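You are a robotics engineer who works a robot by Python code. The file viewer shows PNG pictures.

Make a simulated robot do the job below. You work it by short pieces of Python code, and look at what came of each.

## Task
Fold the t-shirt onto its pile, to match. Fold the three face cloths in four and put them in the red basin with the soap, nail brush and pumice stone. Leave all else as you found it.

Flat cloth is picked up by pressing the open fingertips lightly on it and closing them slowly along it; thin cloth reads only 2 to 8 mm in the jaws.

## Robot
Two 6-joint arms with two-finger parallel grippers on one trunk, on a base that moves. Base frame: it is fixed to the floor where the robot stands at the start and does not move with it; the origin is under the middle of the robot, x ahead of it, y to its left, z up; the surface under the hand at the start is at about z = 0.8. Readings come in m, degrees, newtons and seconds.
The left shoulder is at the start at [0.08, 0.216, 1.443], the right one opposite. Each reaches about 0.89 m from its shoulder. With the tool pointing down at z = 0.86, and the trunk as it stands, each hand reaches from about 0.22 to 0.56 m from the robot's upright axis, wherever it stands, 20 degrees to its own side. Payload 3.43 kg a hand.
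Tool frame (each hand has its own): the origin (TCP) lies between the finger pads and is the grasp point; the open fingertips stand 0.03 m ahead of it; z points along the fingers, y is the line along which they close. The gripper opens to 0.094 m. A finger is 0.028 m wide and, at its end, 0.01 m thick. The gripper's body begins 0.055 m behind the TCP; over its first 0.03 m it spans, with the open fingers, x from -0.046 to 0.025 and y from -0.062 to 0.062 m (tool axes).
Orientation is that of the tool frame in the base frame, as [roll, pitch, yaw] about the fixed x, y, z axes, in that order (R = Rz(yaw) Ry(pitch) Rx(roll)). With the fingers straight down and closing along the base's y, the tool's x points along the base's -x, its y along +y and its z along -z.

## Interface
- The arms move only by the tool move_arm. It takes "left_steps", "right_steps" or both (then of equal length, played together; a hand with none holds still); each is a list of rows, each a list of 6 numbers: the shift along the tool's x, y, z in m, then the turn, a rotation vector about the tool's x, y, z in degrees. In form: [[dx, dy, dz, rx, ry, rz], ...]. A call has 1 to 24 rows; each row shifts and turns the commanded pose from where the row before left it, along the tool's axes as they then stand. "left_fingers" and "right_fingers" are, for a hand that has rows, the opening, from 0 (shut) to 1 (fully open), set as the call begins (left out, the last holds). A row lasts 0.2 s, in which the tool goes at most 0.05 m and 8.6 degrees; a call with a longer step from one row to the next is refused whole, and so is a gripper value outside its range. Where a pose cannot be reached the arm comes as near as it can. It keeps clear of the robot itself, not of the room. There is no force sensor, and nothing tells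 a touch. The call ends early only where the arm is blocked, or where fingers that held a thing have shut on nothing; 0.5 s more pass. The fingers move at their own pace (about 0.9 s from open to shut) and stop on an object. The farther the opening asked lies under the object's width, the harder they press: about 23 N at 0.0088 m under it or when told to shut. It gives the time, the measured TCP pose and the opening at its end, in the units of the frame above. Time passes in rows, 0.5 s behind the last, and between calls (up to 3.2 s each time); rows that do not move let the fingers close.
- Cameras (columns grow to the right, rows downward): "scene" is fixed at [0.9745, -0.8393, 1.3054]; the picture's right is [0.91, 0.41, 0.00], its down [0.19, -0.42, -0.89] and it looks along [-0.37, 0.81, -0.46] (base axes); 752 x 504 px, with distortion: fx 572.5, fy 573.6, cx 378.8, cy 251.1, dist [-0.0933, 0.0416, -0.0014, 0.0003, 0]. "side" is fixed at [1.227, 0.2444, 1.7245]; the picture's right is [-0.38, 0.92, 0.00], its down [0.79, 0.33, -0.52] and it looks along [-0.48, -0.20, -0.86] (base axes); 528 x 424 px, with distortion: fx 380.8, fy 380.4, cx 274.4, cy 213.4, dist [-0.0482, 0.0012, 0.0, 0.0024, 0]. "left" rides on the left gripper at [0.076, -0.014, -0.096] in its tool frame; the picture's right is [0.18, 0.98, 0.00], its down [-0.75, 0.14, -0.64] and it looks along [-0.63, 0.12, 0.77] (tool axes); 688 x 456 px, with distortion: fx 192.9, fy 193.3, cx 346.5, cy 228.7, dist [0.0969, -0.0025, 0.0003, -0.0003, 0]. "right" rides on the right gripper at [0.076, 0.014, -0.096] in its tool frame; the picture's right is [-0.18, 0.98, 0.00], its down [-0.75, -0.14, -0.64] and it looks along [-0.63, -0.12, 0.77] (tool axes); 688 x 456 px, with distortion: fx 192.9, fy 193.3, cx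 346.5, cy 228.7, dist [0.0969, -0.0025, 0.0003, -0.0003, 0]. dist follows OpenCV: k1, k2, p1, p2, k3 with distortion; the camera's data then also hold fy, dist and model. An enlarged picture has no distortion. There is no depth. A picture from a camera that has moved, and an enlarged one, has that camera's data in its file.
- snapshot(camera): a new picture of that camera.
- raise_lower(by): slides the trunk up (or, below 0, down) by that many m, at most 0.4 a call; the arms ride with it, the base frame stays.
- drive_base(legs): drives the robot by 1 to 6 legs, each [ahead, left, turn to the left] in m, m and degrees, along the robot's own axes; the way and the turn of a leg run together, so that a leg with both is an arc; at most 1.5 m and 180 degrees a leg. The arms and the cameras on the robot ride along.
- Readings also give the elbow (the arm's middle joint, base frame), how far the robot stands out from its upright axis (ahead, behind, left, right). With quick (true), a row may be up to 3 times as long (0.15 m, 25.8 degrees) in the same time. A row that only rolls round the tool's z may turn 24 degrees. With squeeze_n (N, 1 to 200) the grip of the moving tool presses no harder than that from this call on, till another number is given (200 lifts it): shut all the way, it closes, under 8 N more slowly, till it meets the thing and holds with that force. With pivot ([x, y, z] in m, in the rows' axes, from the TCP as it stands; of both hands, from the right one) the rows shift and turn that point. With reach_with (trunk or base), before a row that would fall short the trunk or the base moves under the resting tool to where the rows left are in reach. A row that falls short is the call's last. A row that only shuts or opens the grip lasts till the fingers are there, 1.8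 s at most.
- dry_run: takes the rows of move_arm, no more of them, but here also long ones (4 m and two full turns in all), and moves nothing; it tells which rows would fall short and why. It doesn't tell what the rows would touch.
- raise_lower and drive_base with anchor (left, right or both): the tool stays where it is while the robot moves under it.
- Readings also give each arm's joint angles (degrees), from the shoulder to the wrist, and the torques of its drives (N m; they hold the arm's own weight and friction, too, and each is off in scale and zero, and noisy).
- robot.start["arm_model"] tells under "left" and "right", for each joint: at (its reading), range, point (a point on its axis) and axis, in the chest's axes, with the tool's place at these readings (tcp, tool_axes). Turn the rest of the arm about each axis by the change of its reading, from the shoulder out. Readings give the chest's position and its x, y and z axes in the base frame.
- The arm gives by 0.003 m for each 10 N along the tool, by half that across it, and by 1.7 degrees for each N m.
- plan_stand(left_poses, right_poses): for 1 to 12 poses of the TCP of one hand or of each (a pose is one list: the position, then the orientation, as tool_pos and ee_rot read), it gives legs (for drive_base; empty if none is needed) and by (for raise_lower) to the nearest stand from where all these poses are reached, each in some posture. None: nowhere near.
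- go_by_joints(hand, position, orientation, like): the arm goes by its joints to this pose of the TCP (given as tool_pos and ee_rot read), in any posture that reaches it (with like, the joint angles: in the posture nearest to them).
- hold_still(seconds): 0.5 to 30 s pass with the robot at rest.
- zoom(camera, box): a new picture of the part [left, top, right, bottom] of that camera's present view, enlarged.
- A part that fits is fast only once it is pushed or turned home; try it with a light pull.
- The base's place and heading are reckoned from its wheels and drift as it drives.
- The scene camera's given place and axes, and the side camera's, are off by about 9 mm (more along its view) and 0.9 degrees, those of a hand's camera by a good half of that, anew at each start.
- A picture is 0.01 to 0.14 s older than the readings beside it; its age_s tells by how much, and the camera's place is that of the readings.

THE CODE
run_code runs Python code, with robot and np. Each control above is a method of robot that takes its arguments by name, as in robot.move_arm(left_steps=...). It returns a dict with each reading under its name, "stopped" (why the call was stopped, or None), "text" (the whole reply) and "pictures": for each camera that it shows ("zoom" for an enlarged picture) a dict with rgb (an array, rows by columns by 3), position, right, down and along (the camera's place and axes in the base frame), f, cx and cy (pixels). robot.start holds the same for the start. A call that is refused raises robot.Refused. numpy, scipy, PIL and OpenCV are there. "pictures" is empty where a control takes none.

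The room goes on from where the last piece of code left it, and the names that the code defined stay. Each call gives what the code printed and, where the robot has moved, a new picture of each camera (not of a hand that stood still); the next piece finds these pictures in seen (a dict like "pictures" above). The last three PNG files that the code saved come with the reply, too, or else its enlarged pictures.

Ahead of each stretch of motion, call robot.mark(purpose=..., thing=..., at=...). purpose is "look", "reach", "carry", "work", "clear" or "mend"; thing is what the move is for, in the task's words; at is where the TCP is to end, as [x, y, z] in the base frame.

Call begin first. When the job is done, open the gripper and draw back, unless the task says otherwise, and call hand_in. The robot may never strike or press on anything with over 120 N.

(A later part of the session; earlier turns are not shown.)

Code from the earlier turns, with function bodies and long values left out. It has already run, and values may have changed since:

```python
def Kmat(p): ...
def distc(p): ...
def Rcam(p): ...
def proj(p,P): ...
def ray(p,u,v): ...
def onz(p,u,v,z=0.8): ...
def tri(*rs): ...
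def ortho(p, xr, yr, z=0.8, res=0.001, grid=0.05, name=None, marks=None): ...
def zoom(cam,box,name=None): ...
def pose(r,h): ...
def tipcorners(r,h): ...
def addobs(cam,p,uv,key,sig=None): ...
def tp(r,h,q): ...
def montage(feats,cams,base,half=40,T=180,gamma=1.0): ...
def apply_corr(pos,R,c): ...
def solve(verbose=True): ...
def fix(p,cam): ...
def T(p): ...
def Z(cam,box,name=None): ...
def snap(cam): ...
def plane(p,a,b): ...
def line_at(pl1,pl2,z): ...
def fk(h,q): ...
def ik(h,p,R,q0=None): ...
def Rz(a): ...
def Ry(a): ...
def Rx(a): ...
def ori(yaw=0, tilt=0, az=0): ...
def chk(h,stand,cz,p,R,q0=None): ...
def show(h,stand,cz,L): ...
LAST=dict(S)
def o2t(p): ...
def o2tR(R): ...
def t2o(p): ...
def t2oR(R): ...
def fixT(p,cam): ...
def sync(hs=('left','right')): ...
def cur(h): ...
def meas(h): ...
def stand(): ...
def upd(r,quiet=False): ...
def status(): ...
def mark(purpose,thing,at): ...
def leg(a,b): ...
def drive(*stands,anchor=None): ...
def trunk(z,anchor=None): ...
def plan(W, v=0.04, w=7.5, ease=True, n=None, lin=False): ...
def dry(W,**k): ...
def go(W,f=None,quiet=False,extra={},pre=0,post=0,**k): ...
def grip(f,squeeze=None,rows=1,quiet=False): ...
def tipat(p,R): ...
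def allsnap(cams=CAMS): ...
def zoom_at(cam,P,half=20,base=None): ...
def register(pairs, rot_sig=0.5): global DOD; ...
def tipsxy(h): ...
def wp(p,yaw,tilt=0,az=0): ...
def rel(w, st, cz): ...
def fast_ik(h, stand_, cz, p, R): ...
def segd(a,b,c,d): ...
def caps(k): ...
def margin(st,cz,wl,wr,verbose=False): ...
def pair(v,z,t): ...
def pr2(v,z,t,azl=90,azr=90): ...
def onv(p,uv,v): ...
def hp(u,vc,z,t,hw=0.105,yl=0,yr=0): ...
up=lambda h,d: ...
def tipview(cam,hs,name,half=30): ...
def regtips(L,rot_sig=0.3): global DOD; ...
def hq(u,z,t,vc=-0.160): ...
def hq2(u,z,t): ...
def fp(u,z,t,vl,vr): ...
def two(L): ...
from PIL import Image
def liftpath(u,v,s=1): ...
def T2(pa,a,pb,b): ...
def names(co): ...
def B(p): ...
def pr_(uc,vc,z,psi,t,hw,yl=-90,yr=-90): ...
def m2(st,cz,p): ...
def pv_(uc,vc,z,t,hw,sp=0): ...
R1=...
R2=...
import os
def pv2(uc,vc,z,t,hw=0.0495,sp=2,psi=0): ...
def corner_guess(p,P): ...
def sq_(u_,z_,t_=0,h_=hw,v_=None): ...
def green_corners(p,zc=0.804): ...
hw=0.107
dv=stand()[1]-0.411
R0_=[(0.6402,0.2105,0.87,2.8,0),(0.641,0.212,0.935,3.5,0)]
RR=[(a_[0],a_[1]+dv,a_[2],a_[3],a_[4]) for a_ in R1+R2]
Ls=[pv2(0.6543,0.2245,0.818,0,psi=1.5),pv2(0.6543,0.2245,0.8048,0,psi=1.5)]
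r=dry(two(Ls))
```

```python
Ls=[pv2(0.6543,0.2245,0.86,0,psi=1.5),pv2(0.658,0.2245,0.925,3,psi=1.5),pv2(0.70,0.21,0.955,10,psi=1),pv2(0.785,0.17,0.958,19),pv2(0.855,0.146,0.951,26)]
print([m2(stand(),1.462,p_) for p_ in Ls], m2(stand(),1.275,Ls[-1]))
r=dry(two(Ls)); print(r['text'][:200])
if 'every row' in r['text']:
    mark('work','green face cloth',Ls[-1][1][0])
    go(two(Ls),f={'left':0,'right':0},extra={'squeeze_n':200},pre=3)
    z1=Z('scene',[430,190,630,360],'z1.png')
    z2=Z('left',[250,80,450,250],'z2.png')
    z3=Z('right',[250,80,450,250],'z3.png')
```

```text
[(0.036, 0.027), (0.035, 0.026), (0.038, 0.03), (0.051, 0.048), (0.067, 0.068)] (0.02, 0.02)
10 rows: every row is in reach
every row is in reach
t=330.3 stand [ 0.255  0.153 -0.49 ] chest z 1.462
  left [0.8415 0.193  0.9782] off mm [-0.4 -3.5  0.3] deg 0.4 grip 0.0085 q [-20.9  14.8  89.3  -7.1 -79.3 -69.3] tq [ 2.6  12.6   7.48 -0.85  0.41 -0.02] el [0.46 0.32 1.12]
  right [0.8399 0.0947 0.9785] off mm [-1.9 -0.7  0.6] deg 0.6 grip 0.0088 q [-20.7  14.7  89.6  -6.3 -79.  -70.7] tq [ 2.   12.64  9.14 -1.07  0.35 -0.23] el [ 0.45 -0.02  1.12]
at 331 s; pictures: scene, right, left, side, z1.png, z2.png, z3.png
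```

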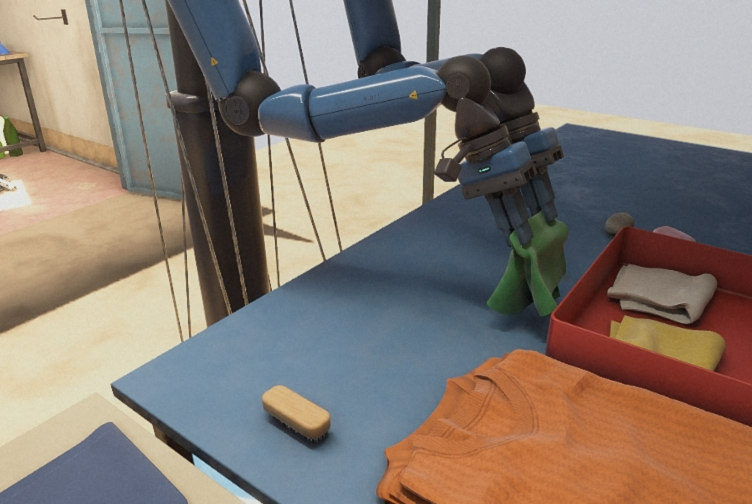

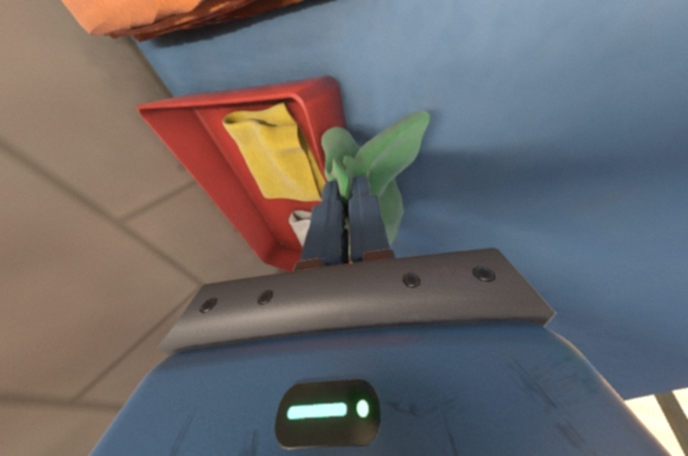

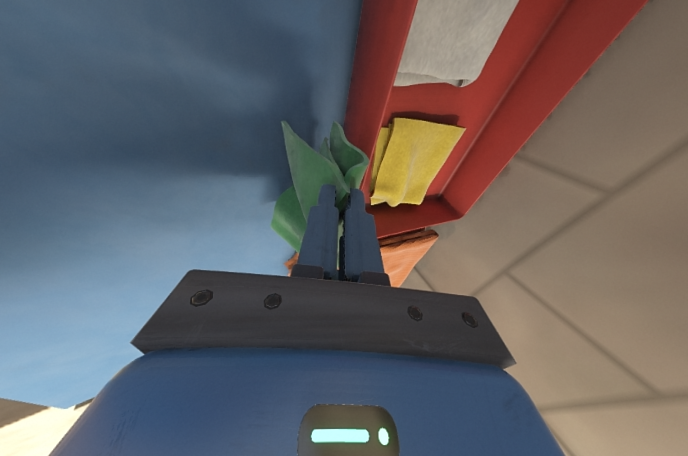

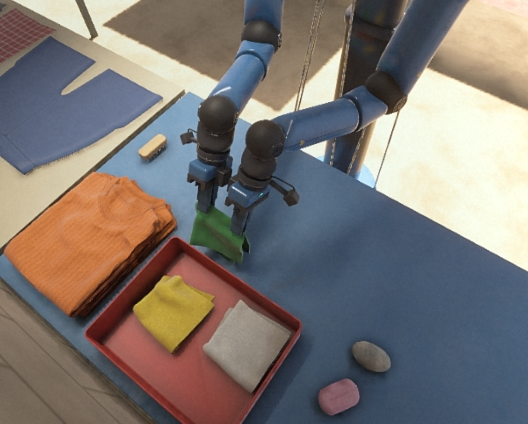

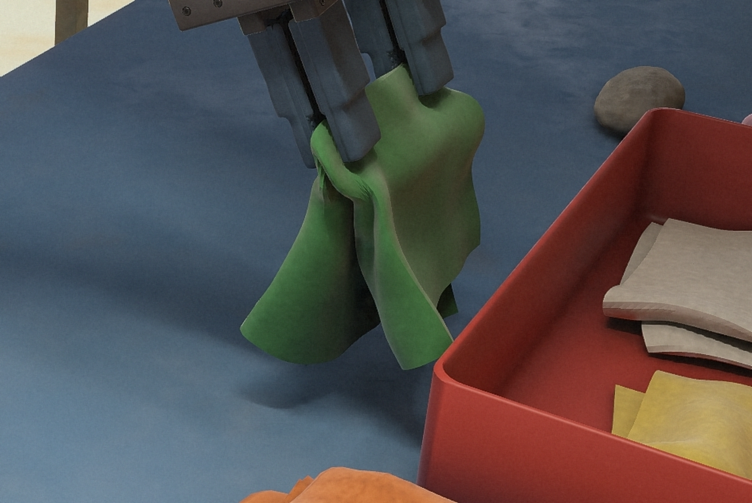

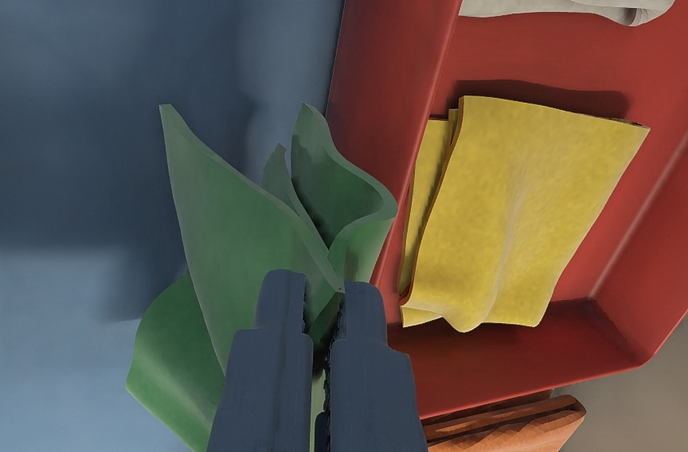

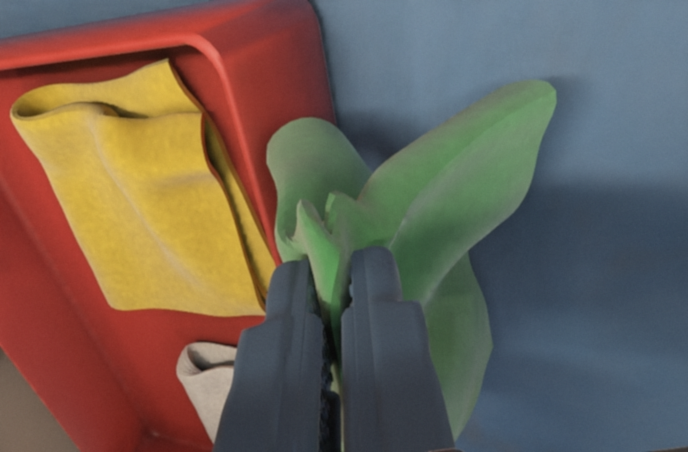

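```python
mark('carry','green face cloth',(1.045,0.095,0.88))
trunk(1.28,anchor='both')
vg=0.146; h2=0.048
Ls=[pv2(0.90,vg,0.938,20,h2),pv2(0.94,vg,0.928,15,h2),pv2(0.985,vg,0.913,13,h2),pv2(1.02,vg,0.895,16,h2),pv2(1.046,vg,0.874,21,h2),pv2(1.06,vg,0.853,27,h2)]
print([m2(stand(),1.28,p_) for p_ in Ls])
r=dry(two(Ls)); print(r['text'][:200])
if 'every row' in r['text']:
    go(two(Ls))
    z1=Z('side',[110,240,260,370],'z1.png')
    z2=Z('left',[120,40,460,280],'z2.png')
    z3=Z('scene',[560,270,740,400],'z3.png')
```

```text
t=334.3 stand [ 0.255  0.153 -0.49 ] chest z 1.281
  left [0.8418 0.1928 0.9787] off mm [0. 0. 0.] deg 0.0 grip 0.0085 q [ -20.9   25.7  108.1   -7.4 -108.6  -73. ] tq [ 2.2  15.05  5.4  -0.6   0.56  0.  ] el [0.51 0.29 0.97]
  right [0.8397 0.0947 0.9786] off mm [0. 0. 0.] deg 0.0 grip 0.0088 q [ -20.8   25.5  108.4   -6.7 -108.5  -73.9] tq [ 1.89 14.96  7.38 -0.84  0.48 -0.26] el [ 0.51 -0.    0.97]
[(0.029, 0.029), (0.042, 0.042), (0.077, 0.078), (0.084, 0.082), (0.043, 0.041), (0.037, 0.035)]
8 rows: every row is in reach
every row is in reach
t=336.7 stand [ 0.255  0.153 -0.49 ] chest z 1.281
  left [1.0462 0.1955 0.881 ] off mm [-0.2  0.5  1.3] deg 0.1 grip 0.0082 q [-14.1  55.6  33.3  -5.4 -62.4 -74.4] tq [ 3.1  22.26  6.76 -0.74  0.43 -0.05] el [0.65 0.28 1.11]
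  right [1.0466 0.0969 0.8821] off mm [ 0.2 -0.   2.4] deg 0.2 grip 0.0087 q [-14.8  57.4  30.   -5.2 -60.9 -74.8] tq [ 3.2  21.97  7.84 -0.86  0.24 -0.27] el [0.65 0.01 1.12]
at 337 s; pictures: scene, right, left, side, z1.png, z2.png, z3.png
```

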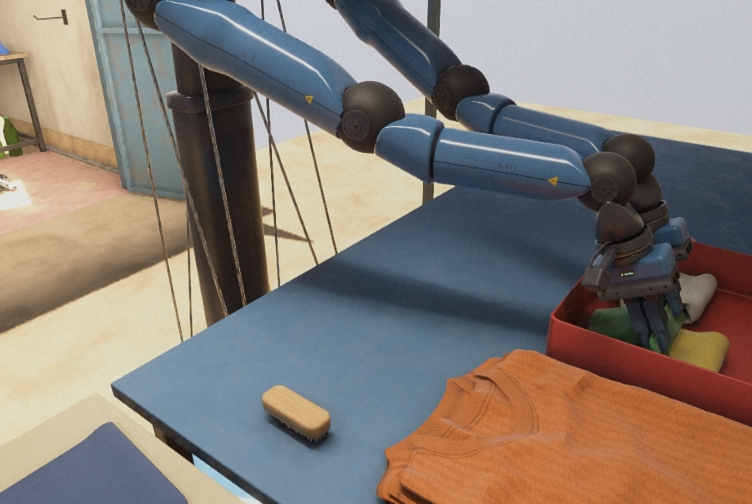

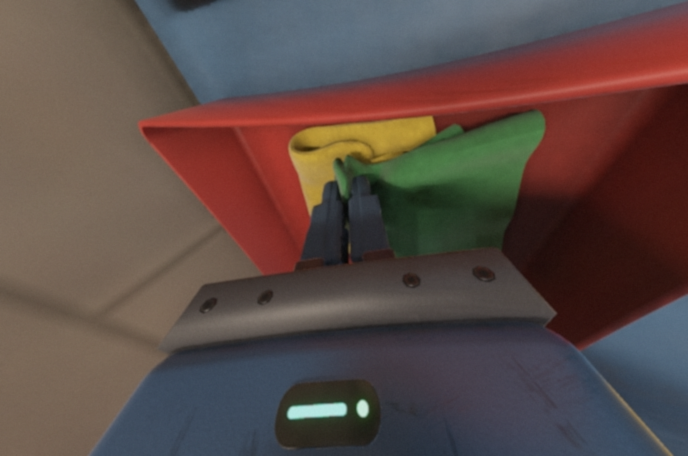

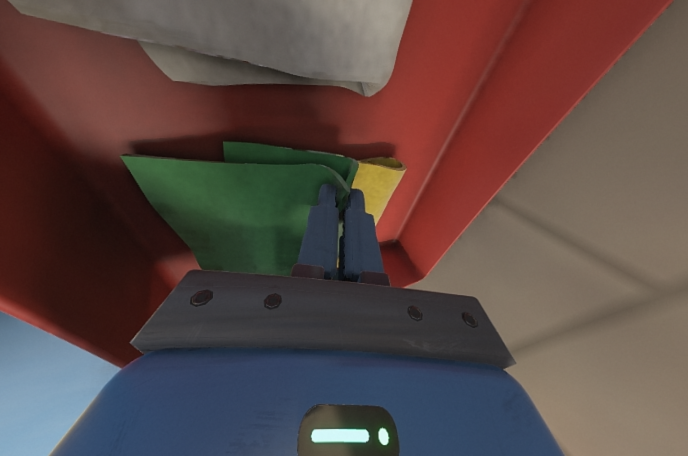

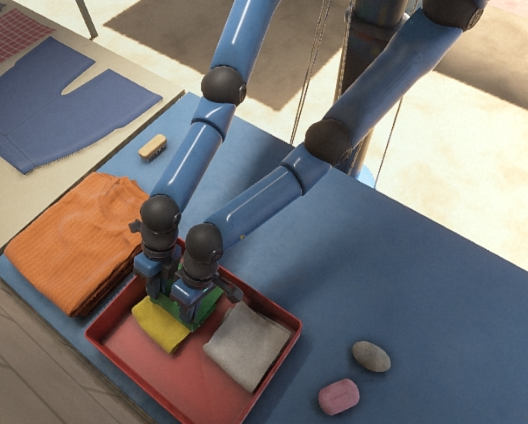

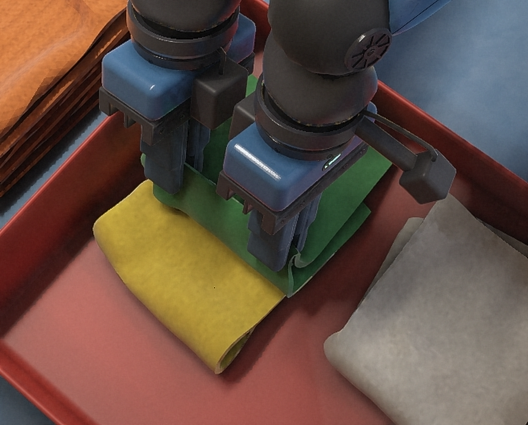

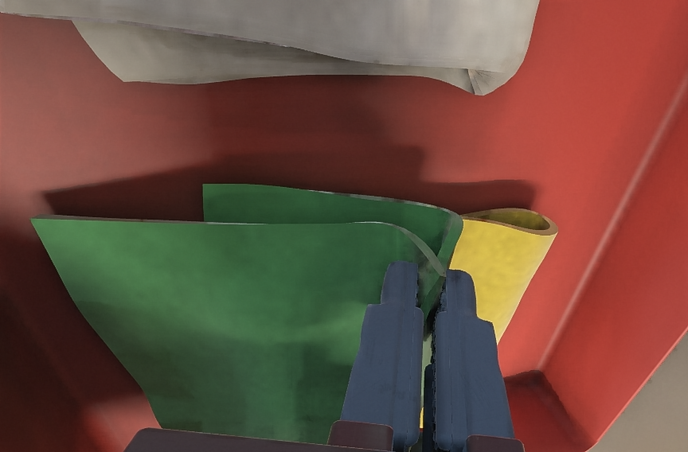

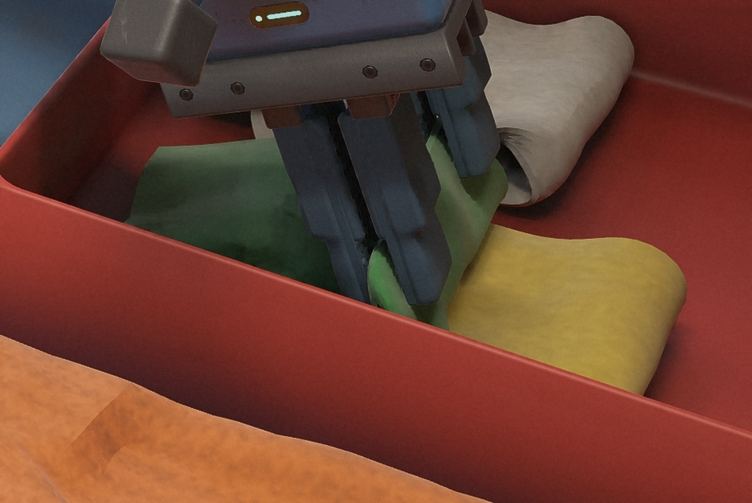

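```python
print('top open',T2(z2,(32,219),z3,(160,147)))
print('bot open',T2(z2,(204,185),z1,(370,211)))
print('bend',T2(z2,(462,216),z1,(290,296)))
zr=Z('right',[270,90,570,230],'z1.png')
zs=Z('side',[185,275,235,335],'z2.png')
zl=Z('left',[200,120,380,220],'z3.png')
```

```text
top open (array([0.95  , 0.2111, 0.8144]), [0.0006562225297837491, 0.0006562225297838082])
bot open (array([0.9947, 0.2247, 0.8211]), [0.0014069124366708223, 0.0014069124366708247])
bend (array([1.0766, 0.2223, 0.84  ]), [0.0023362184238908835, 0.0023362184238909147])
at 337 s; pictures: z1.png, z2.png, z3.png
```

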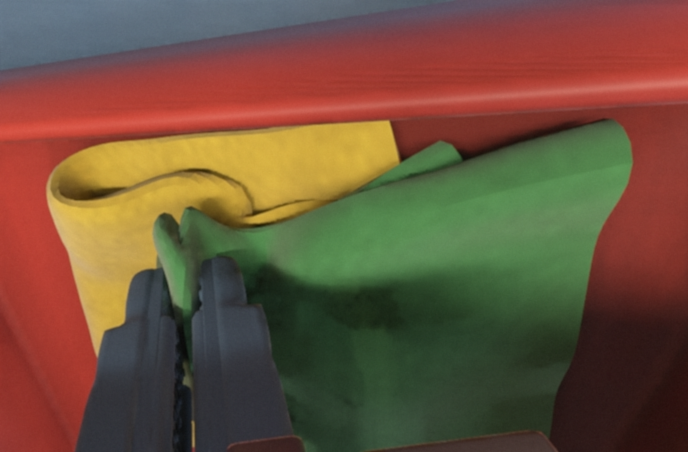

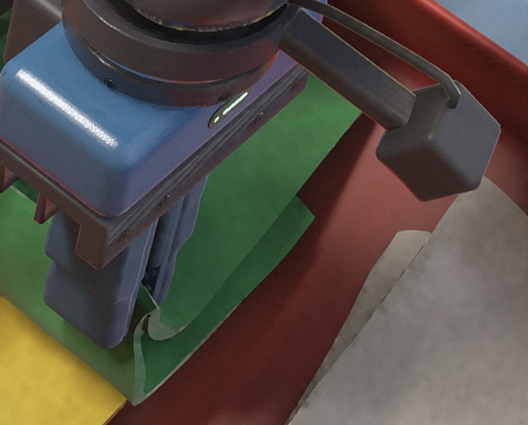

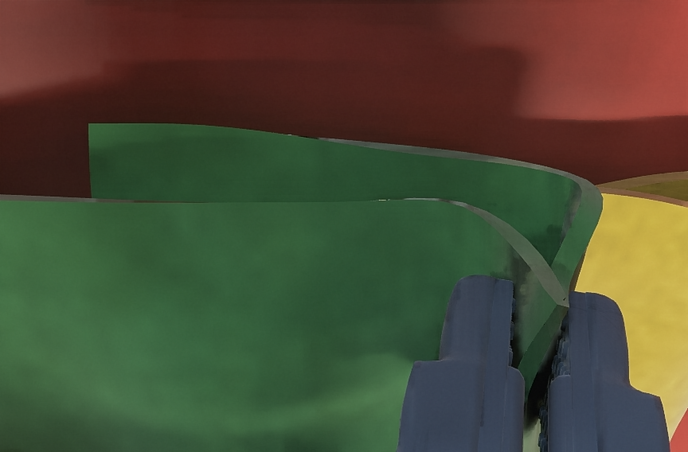

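```python
Ls=[pv2(1.056,vg,0.88,23,h2),pv2(1.048,vg,0.908,18,h2)]
print([m2(stand(),1.28,p_) for p_ in Ls])
r=dry(two(Ls)); print(r['text'][:200])
if 'every row' in r['text']:
    mark('work','green face cloth',Ls[-1][1][0])
    go(two(Ls))
    z1=Z('side',[160,255,240,345],'z1.png')
    z2=Z('left',[160,80,420,260],'z2.png')
    z3=Z('right',[270,70,530,250],'z3.png')
```

```text
[(0.037, 0.035), (0.029, 0.026)]
3 rows: every row is in reach
every row is in reach
t=337.9 stand [ 0.255  0.153 -0.49 ] chest z 1.281
  left [1.039  0.1958 0.9373] off mm [0.2 0.7 0.8] deg 0.8 grip 0.0081 q [-13.7  61.4  33.7  -2.9 -76.6 -76. ] tq [ 3.09 23.83  6.24 -0.67  0.18  0.01] el [0.66 0.28 1.14]
  right [1.0396 0.0968 0.9371] off mm [ 0.8 -0.1  0.6] deg 0.2 grip 0.0085 q [-14.3  64.1  28.3  -2.5 -74.3 -76.4] tq [ 2.62 23.76  7.95 -0.77  0.08 -0.21] el [0.67 0.01 1.16]
at 339 s; pictures: scene, right, left, side, z1.png, z2.png, z3.png
```

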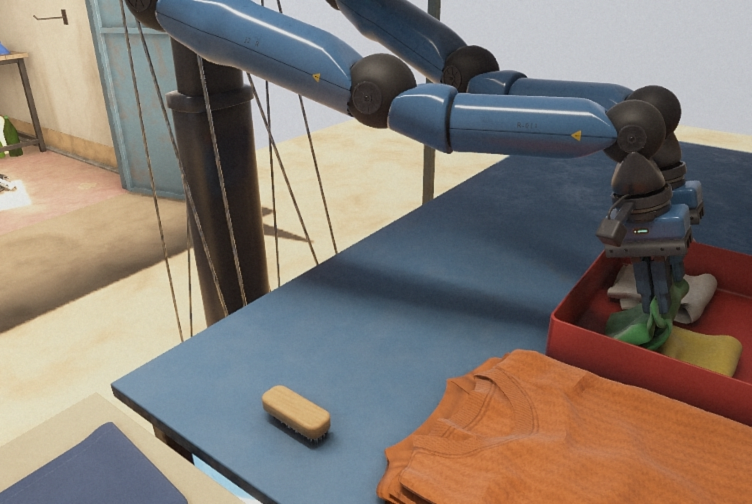

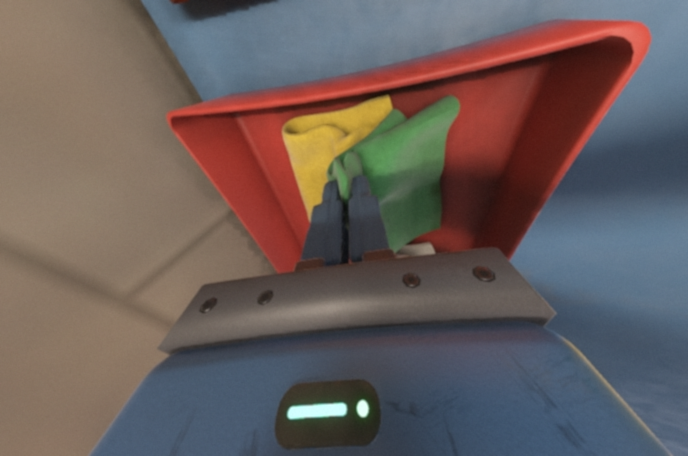

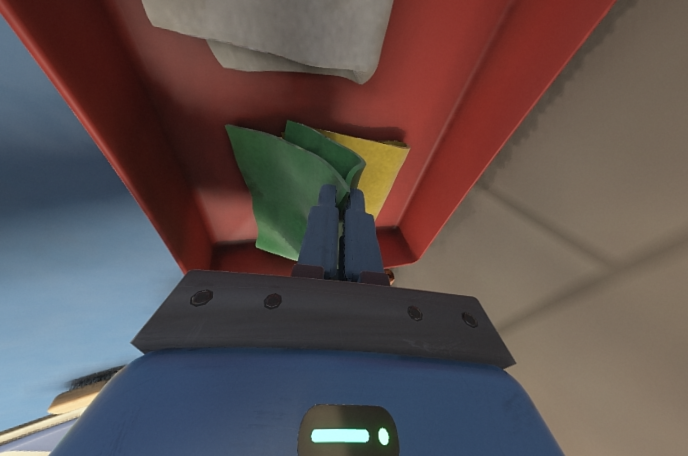

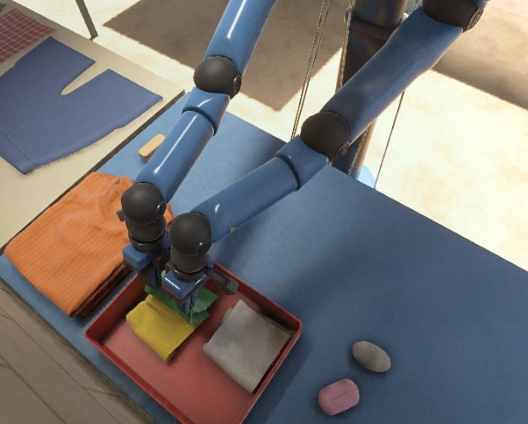

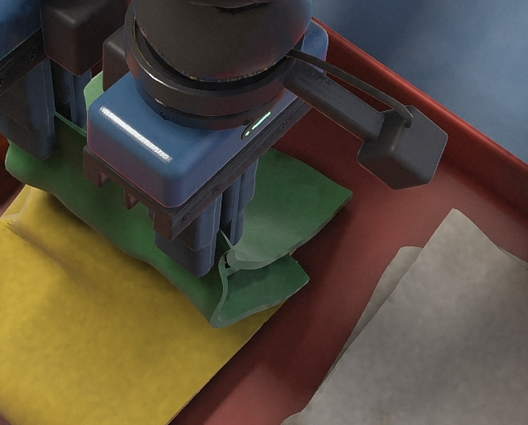

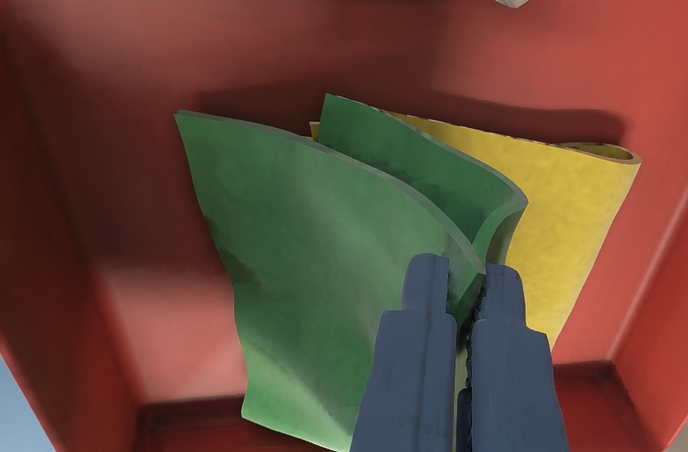

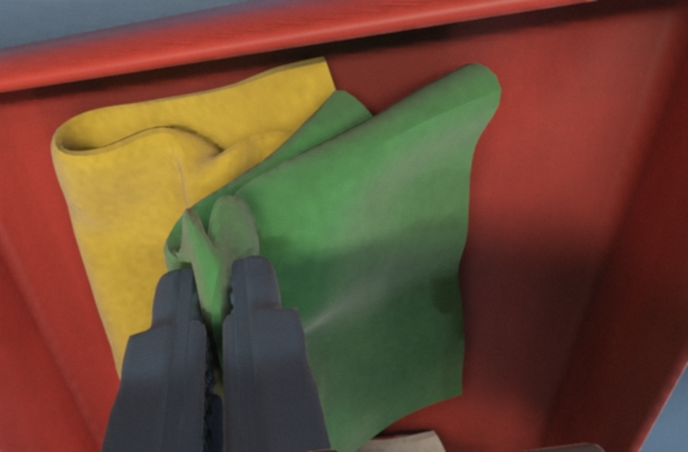

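```python
print('top open',T2(z2,(176,113),z1,(352,193)))
print('bot open',T2(z2,(327,94),z1,(309,279)))
print('bend',T2(z2,(527,205),z1,(215,326)))
print('apex',T2(z2,(484,272),z1,(220,235)))
pL=snap('left'); zL2=Z('left',[200,150,380,280]); 
print('top closed',T2(z2,(243,417),z3,(490,72)))
print('bot closed', onz(z3,340,91,0.82), 'yellow bottom closed',onz(z3,325,57,0.81))
z4=Z('scene',[590,260,730,380],'z1.png')
zb=Z('side',[100,250,260,380],'z2.png')
```

```text
top open (array([0.9703, 0.2053, 0.7961]), [0.001322717205462442, 0.0013227172054624964])
bot open (array([1.0216, 0.2227, 0.8174]), [0.001367517252585507, 0.0013675172525854467])
bend (array([1.0713, 0.221 , 0.8907]), [0.0042889138474954324, 0.004288913847495508])
apex (array([1.0444, 0.2141, 0.9262]), [0.002025856127306874, 0.0020258561273067215])
top closed (array([0.9798, 0.0669, 0.8247]), [0.0027466372579582677, 0.0027466372579583015])
bot closed [1.0282 0.0677 0.82  ] yellow bottom closed [1.0345 0.0588 0.81  ]
at 339 s; pictures: z1.png, z2.png
```

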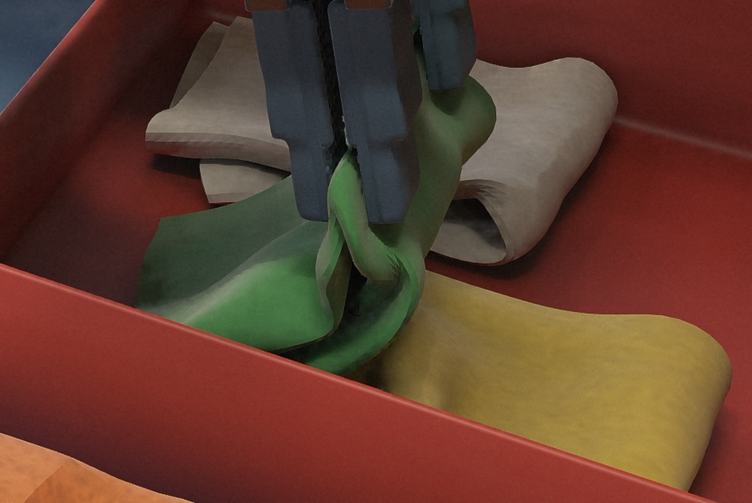

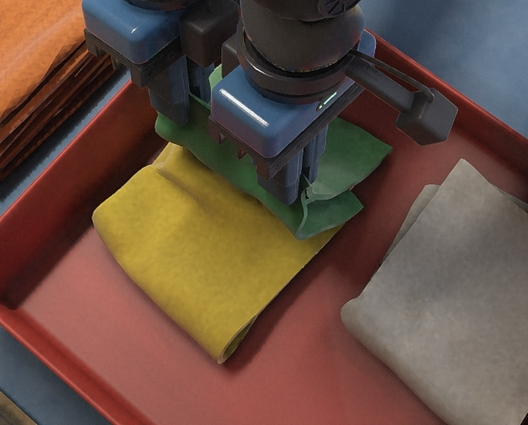

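```python
Ls=[pv2(1.072,vg,0.886,27,h2),pv2(1.09,vg,0.86,37,h2)]
Lr=[pv2(1.112,vg,0.868,44,h2)]
print([m2(stand(),1.28,p_) for p_ in Ls+Lr], [m2(stand(),1.28,pv2(u_,vg,0.868,t_,h2)) for u_,t_ in [(1.13,50),(1.14,55),(1.15,60)]])
r=dry(two(Ls+Lr)); print(r['text'][:200])
if 'every row' in r['text']:
    mark('carry','green face cloth',Ls[-1][1][0])
    go(two(Ls),quiet=True)
    z0=Z('left',[160,80,420,260],'z0.png')
    mark('clear','green face cloth',Lr[-1][1][0])
    go(two(Lr),f={'left':0.04,'right':0.04},pre=1,post=1)
    z1=Z('scene',[590,270,750,390],'z1.png')
    z2=Z('left',[60,80,420,280],'z2.png')
    z3=Z('right',[270,60,600,260],'z3.png')
```

```text
[(0.032, 0.029), (0.034, 0.032), (0.015, 0.012)] [(-1.0, -1.0), (-1.0, -1.0), (-1.0, -1.0)]
5 rows: every row is in reach
every row is in reach
t=341.6 stand [ 0.255  0.153 -0.49 ] chest z 1.281
  left [1.0912 0.1971 0.8911] off mm [-0.   2.1  1.5] deg 0.5 grip 0.04 q [-14.2  55.5  28.9 -13.1 -41.8 -69.4] tq [ 1.17 23.04  6.66 -0.26  0.9   0.03] el [0.65 0.28 1.11]
  right [1.0909 0.0956 0.8904] off mm [-0.3 -1.3  0.8] deg 0.4 grip 0.0403 q [-14.9  57.3  25.1 -13.2 -39.5 -69.6] tq [ 0.52 23.15  8.32 -0.36  0.73 -0.21] el [0.65 0.01 1.12]
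at 342 s; pictures: scene, right, left, side, z1.png, z2.png, z3.png
```

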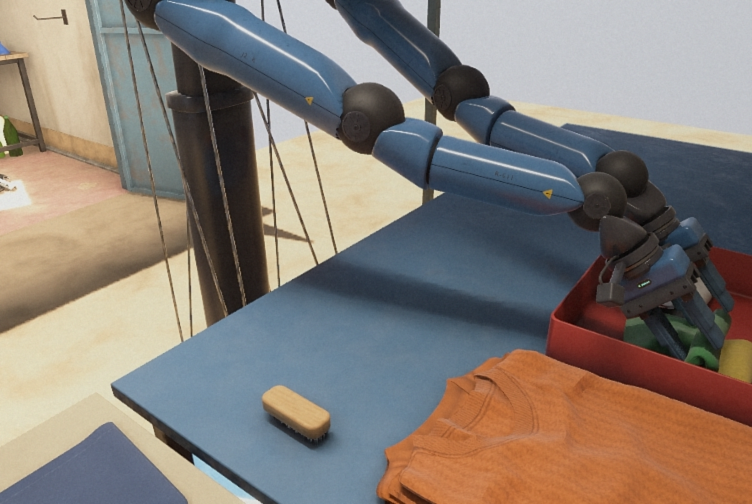

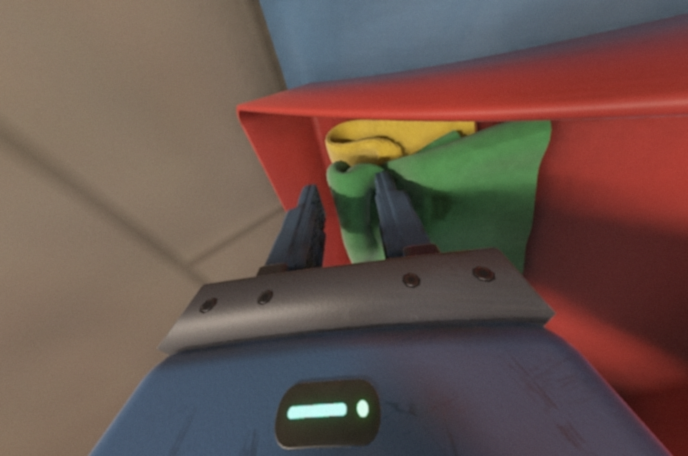

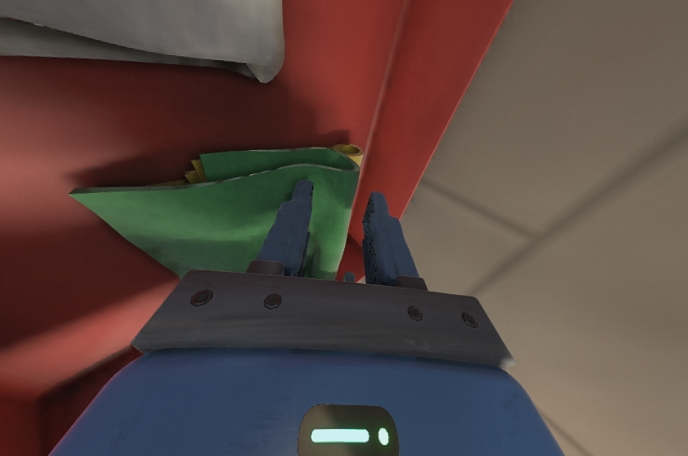

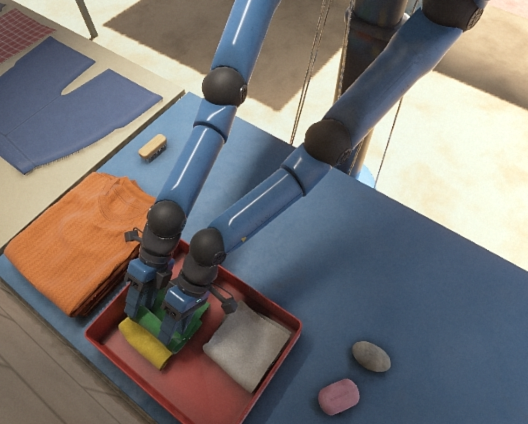

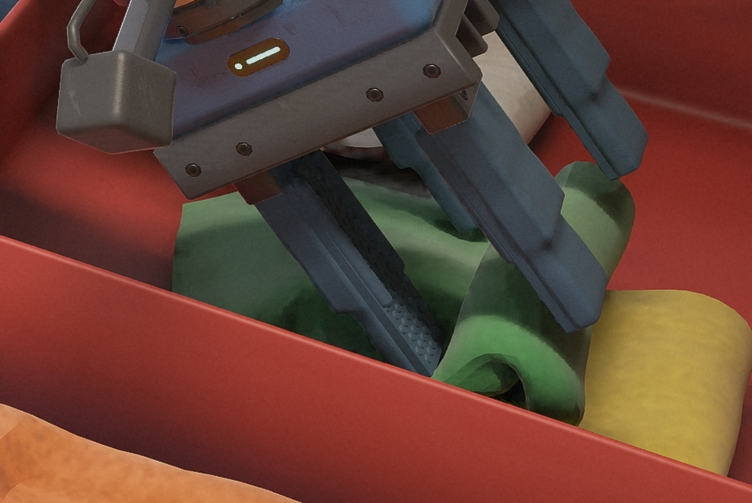

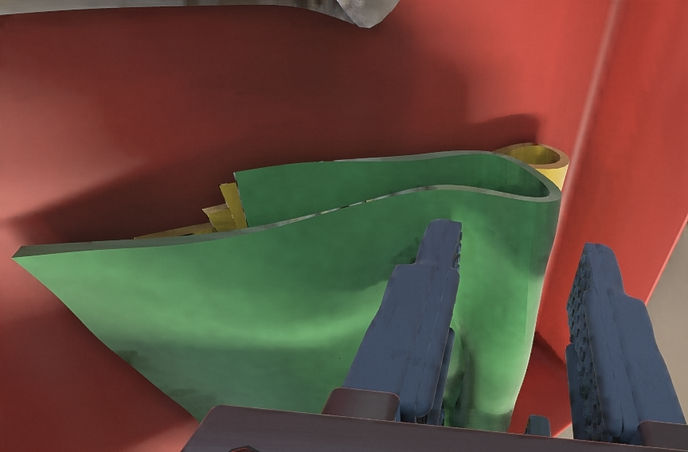

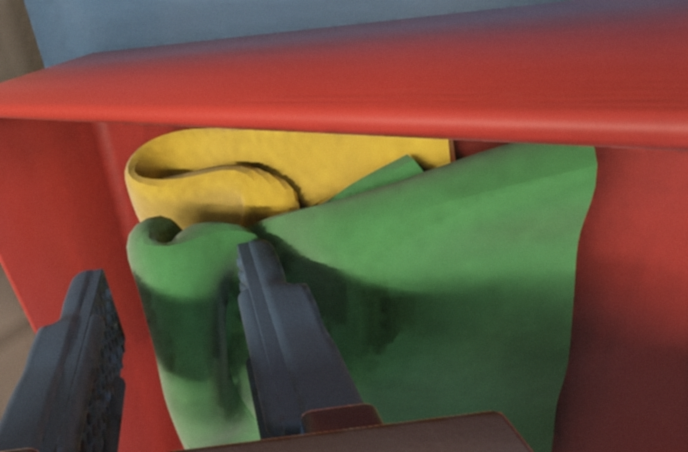

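```python
Ls=[pv2(1.085,vg,0.892,38,h2),pv2(1.03,vg,0.888,22,h2),pv2(0.995,vg,0.862,13,h2)]
print([m2(stand(),1.28,p_) for p_ in Ls],[m2(stand(),1.28,pv2(u_,vg,0.807,t_,h2)) for u_,t_ in [(0.995,10),(0.995,13),(1.005,13),(1.005,16)]])
r=dry(two(Ls)); print(r['text'][:200])
if 'every row' in r['text']:
    mark('mend','green face cloth',Ls[-1][1][0])
    go(two(Ls))
    z1=Z('scene',[570,270,750,390],'z1.png')
    zb=Z('side',[100,250,260,380],'z2.png')
    pl=Z('left',[230,90,520,280]); prr=Z('right',[170,80,460,270])
    Image.fromarray(np.hstack([pl['rgb'],prr['rgb']])).save('z3.png')
```

```text
[(0.088, 0.087), (0.104, 0.103), (0.094, 0.093)] [(-0.027, -1.0), (0.041, 0.04), (-0.011, -0.017), (0.044, 0.042)]
6 rows: every row is in reach
every row is in reach
t=343.4 stand [ 0.255  0.153 -0.49 ] chest z 1.281
  left [0.9888 0.1973 0.8913] off mm [0.5 2.3 0.1] deg 0.5 grip 0.04 q [-14.4  51.1  47.2  -1.9 -85.1 -75.2] tq [ 0.63 22.    6.57  0.07  0.36  0.04] el [0.63 0.29 1.08]
  right [0.989  0.0954 0.891 ] off mm [ 0.7 -1.5 -0.2] deg 0.1 grip 0.0404 q [-14.9  52.2  45.   -1.3 -84.  -76. ] tq [ 0.87 22.62  8.31 -0.09  0.06 -0.3 ] el [0.63 0.01 1.09]
at 343 s; pictures: scene, right, left, side, z1.png, z2.png, z3.png
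```

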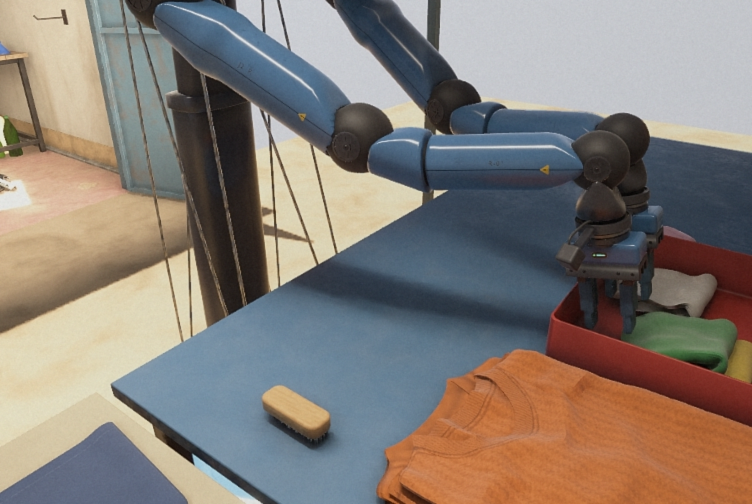

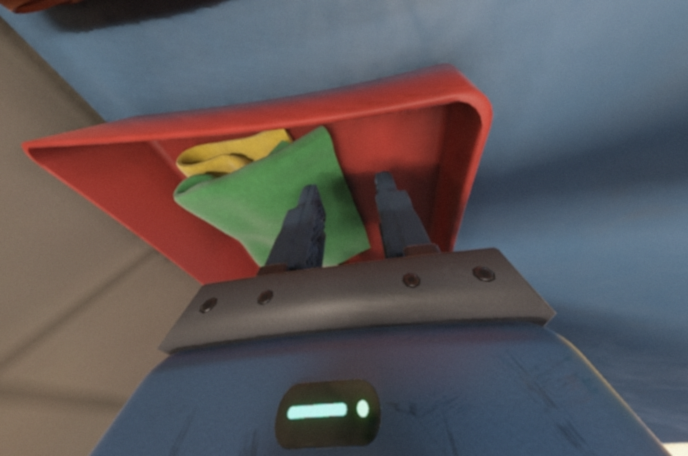

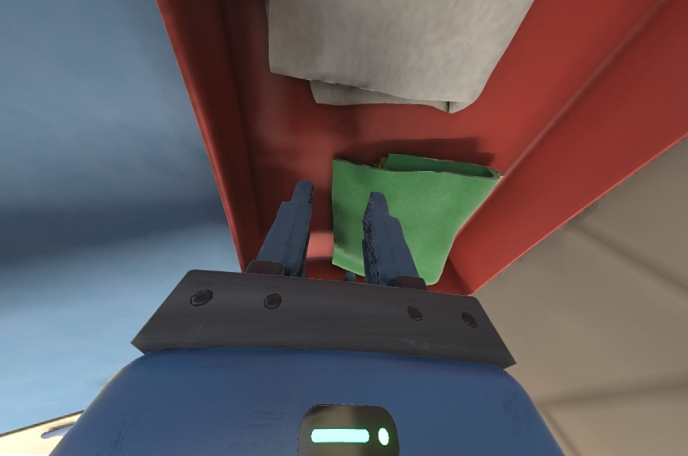

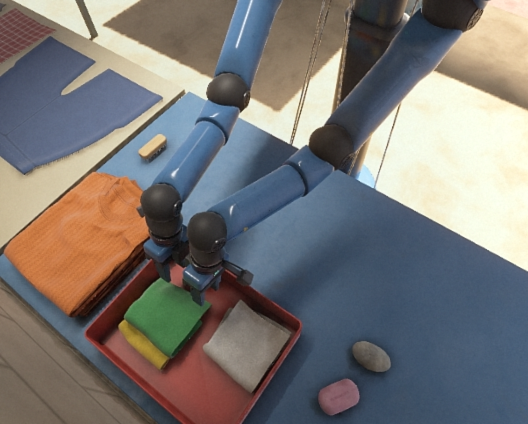

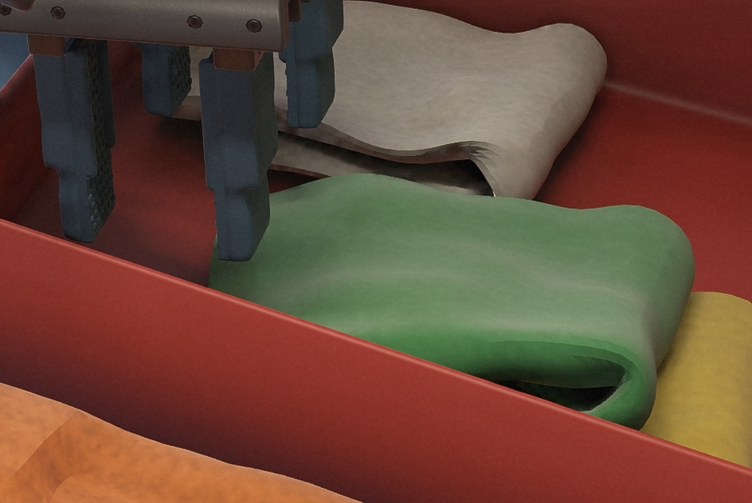

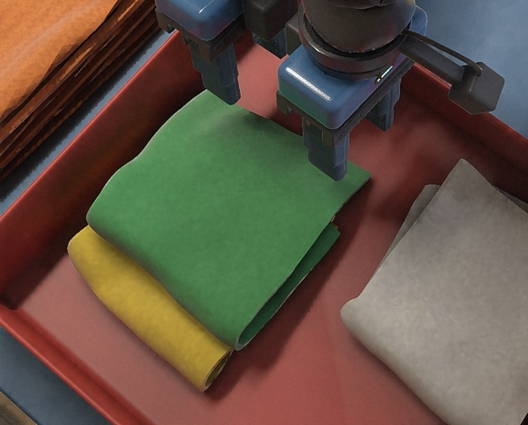

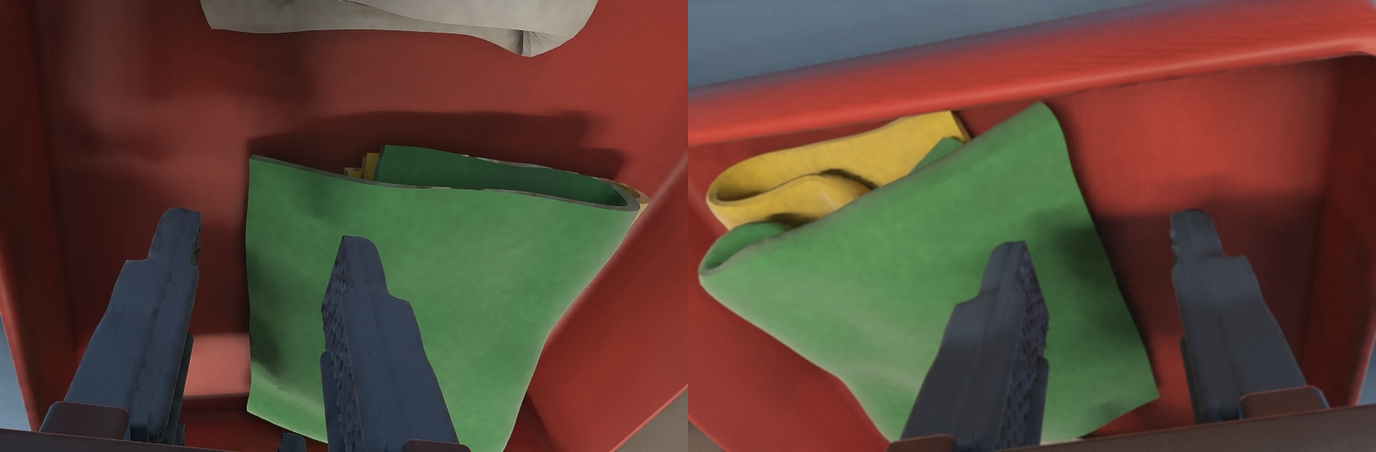

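```python
print('top open',T2(pl,(251,157),zb,(370,176)),T2(pl,(251,157),prr,(1158-688,398)))
print('bot open',T2(pl,(383,146),zb,(340,231)))
print('top closed',T2(pl,(248,411),prr,(1040-688,101)),T2(prr,(1040-688,101),zb,(207,90)))
print('bot closed',onz(prr,945-688,138,0.822),'yellow closed',onz(prr,950-688,111,0.811))
print('fold open',T2(pl,(639,207),zb,(238,350)),'fold closed',T2(prr,(12,268),zb,(87,217)))
print('yellow inner corner',onz(pl,346,168,0.812),'yellow fold',onz(zb,205,391,0.815),onz(zb,68,248,0.82))
ortho(zb,(0.95,1.22),(0.03,0.28),z=0.825,name='o1.png',res=0.0004,grid=0.025)
```

```text
top open (array([0.9988, 0.2088, 0.8083]), [0.001892162692675661, 0.001892162692675619]) (array([0.9981, 0.2089, 0.8136]), [0.000870929064697123, 0.0008709290646970358])
bot open (array([1.0446, 0.221 , 0.8187]), [0.0013480532374942425, 0.0013480532374941518])
top closed (array([1.0191, 0.0596, 0.8158]), [0.002645207691208252, 0.0026452076912080254]) (array([1.0221, 0.0621, 0.811 ]), [0.0020712652498170695, 0.0020712652498172716])
bot closed [1.0579 0.0655 0.822 ] yellow closed [1.0588 0.0599 0.811 ]
fold open (array([1.147 , 0.2214, 0.8458]), [0.005175923705009326, 0.005175923705009317]) fold closed (array([1.1443, 0.0863, 0.8683]), [0.002152484218369644, 0.0021524842183697074])
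yellow inner corner [1.0358 0.2072 0.812 ] yellow fold [1.1804 0.217  0.815 ] [1.1671 0.0702 0.82  ]
at 343 s; pictures: o1.png
```

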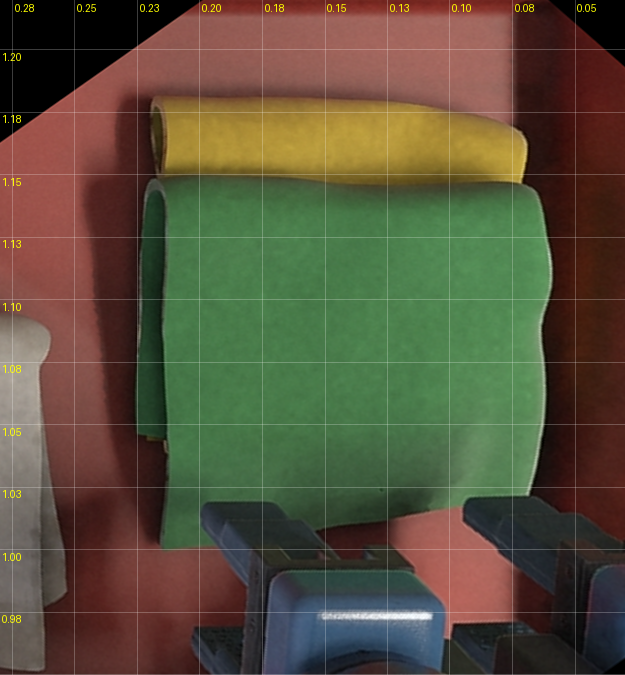

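```python
def pe(uc,z,t,psi=8.5,vc_=0.143):
    return pv2(uc,vc_,z,t,0.0485,2,psi)
for cz in (1.28,1.25,1.22,1.19):
    print(cz,[m2(stand(),cz,pe(1.016,0.805,t_)) for t_ in (6,8,10,12,14)], m2(stand(),cz,pe(1.06,0.90,22,4)),m2(stand(),cz,pe(1.11,0.93,36,2)),m2(stand(),cz,pe(1.065,0.85,25,4)))
print(m2(stand(),1.281,pe(1.016,0.885,10)))
for x_,y_ in [(251,157),(247,200),(246,250),(249,300),(250,350),(248,411)]: print(onz(pl,x_,y_,0.811))
for x_,y_ in [(352,101),(372,125),(385,175),(410,240),(440,310),(470,398)]: print('r',onz(prr,x_,y_,0.811))
```

```text
1.28 [(-1.0, -1.0), (-1.0, -1.0), (-1.0, -1.0), (-1.0, -1.0), (-1.0, -1.0)] (0.036, 0.018) (0.032, 0.029) (-1.0, -1.0)
1.25 [(-1.0, -1.0), (-1.0, -1.0), (-1.0, -1.0), (-0.004, -1.0), (0.033, -1.0)] (0.059, 0.047) (0.057, 0.054) (0.032, 0.016)
1.22 [(-1.0, -1.0), (-1.0, -1.0), (0.012, -1.0), (0.044, -1.0), (0.065, 0.026)] (0.075, 0.064) (0.072, 0.07) (0.06, 0.049)
1.19 [(-1.0, -1.0), (0.016, -1.0), (0.047, -1.0), (0.069, 0.027), (0.087, 0.056)] (0.085, 0.075) (0.083, 0.081) (0.079, 0.07)
(0.037, -1.0)
[0.9978 0.2079 0.811 ]
[0.9987 0.1906 0.811 ]
[1.0015 0.1673 0.811 ]
[1.0067 0.1397 0.811 ]
[1.0119 0.1062 0.811 ]
[1.018  0.0546 0.811 ]
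r [1.0238 0.061  0.811 ]
r [1.0187 0.0695 0.811 ]
r [1.0182 0.0876 0.811 ]
r [1.014  0.1155 0.811 ]
r [1.0069 0.1522 0.811 ]
r [0.9997 0.2121 0.811 ]
at 343 s; pictures: none, as the robot has not moved
```

```python
trunk(1.188,anchor='both')
def pe(uc,z,t,psi=9,vc_=0.143,h_=0.0495):
    return pv2(uc,vc_,z,t,h_,2,psi)
Ls=[pe(1.013,0.838,12),pe(1.015,0.8065,12)]
print([m2(stand(),LAST['chest position'][2],p_) for p_ in Ls])
r=dry(two(Ls)); print(r['text'][:200])
if 'every row' in r['text']:
    go(two(Ls),f={'left':0.031,'right':0.031})
    pl=Z('left',[250,110,480,262]); prr=Z('right',[210,110,440,262])
    Image.fromarray(np.hstack([pl['rgb'],prr['rgb']])).save('z3.png')
    zb=Z('side',[100,250,260,380],'z2.png')
```

```text
t=345.2 stand [ 0.255  0.153 -0.49 ] chest z 1.188
  left [0.9887 0.1976 0.8923] off mm [0. 0. 0.] deg 0.0 grip 0.04 q [-14.3  54.5  57.6  -2.  -98.8 -75.7] tq [ 0.38 22.9   6.05 -0.07  0.28 -0.04] el [0.64 0.28 1.01]
  right [0.9894 0.0955 0.8917] off mm [0. 0. 0.] deg 0.0 grip 0.0404 q [-14.9  55.4  55.7  -1.3 -97.8 -76.3] tq [ 0.78 23.27  8.25 -0.12  0.09 -0.29] el [0.64 0.01 1.01]
[(0.087, 0.063), (0.076, 0.033)]
3 rows: every row is in reach
every row is in reach
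t=346.2 stand [ 0.254  0.153 -0.49 ] chest z 1.188
  left [0.9994 0.1912 0.8405] off mm [-1.5 -0.7  4.7] deg 0.9 grip 0.0315 q [-14.9  56.6  43.4  -3.  -87.5 -65.9] tq [ 1.07 17.51  4.01 -0.02 -0.49 -0.03] el [0.65 0.28 1.02]
  right [1.0155 0.0927 0.8423] off mm [-1.3  0.6  6.5] deg 1.0 grip 0.0317 q [-13.5  62.4  31.8   0.9 -81.4 -86.1] tq [ 0.78 17.44  5.31 -0.15 -0.43 -0.25] el [0.66 0.01 1.05]
at 346 s; pictures: scene, right, left, side, z3.png, z2.png
```

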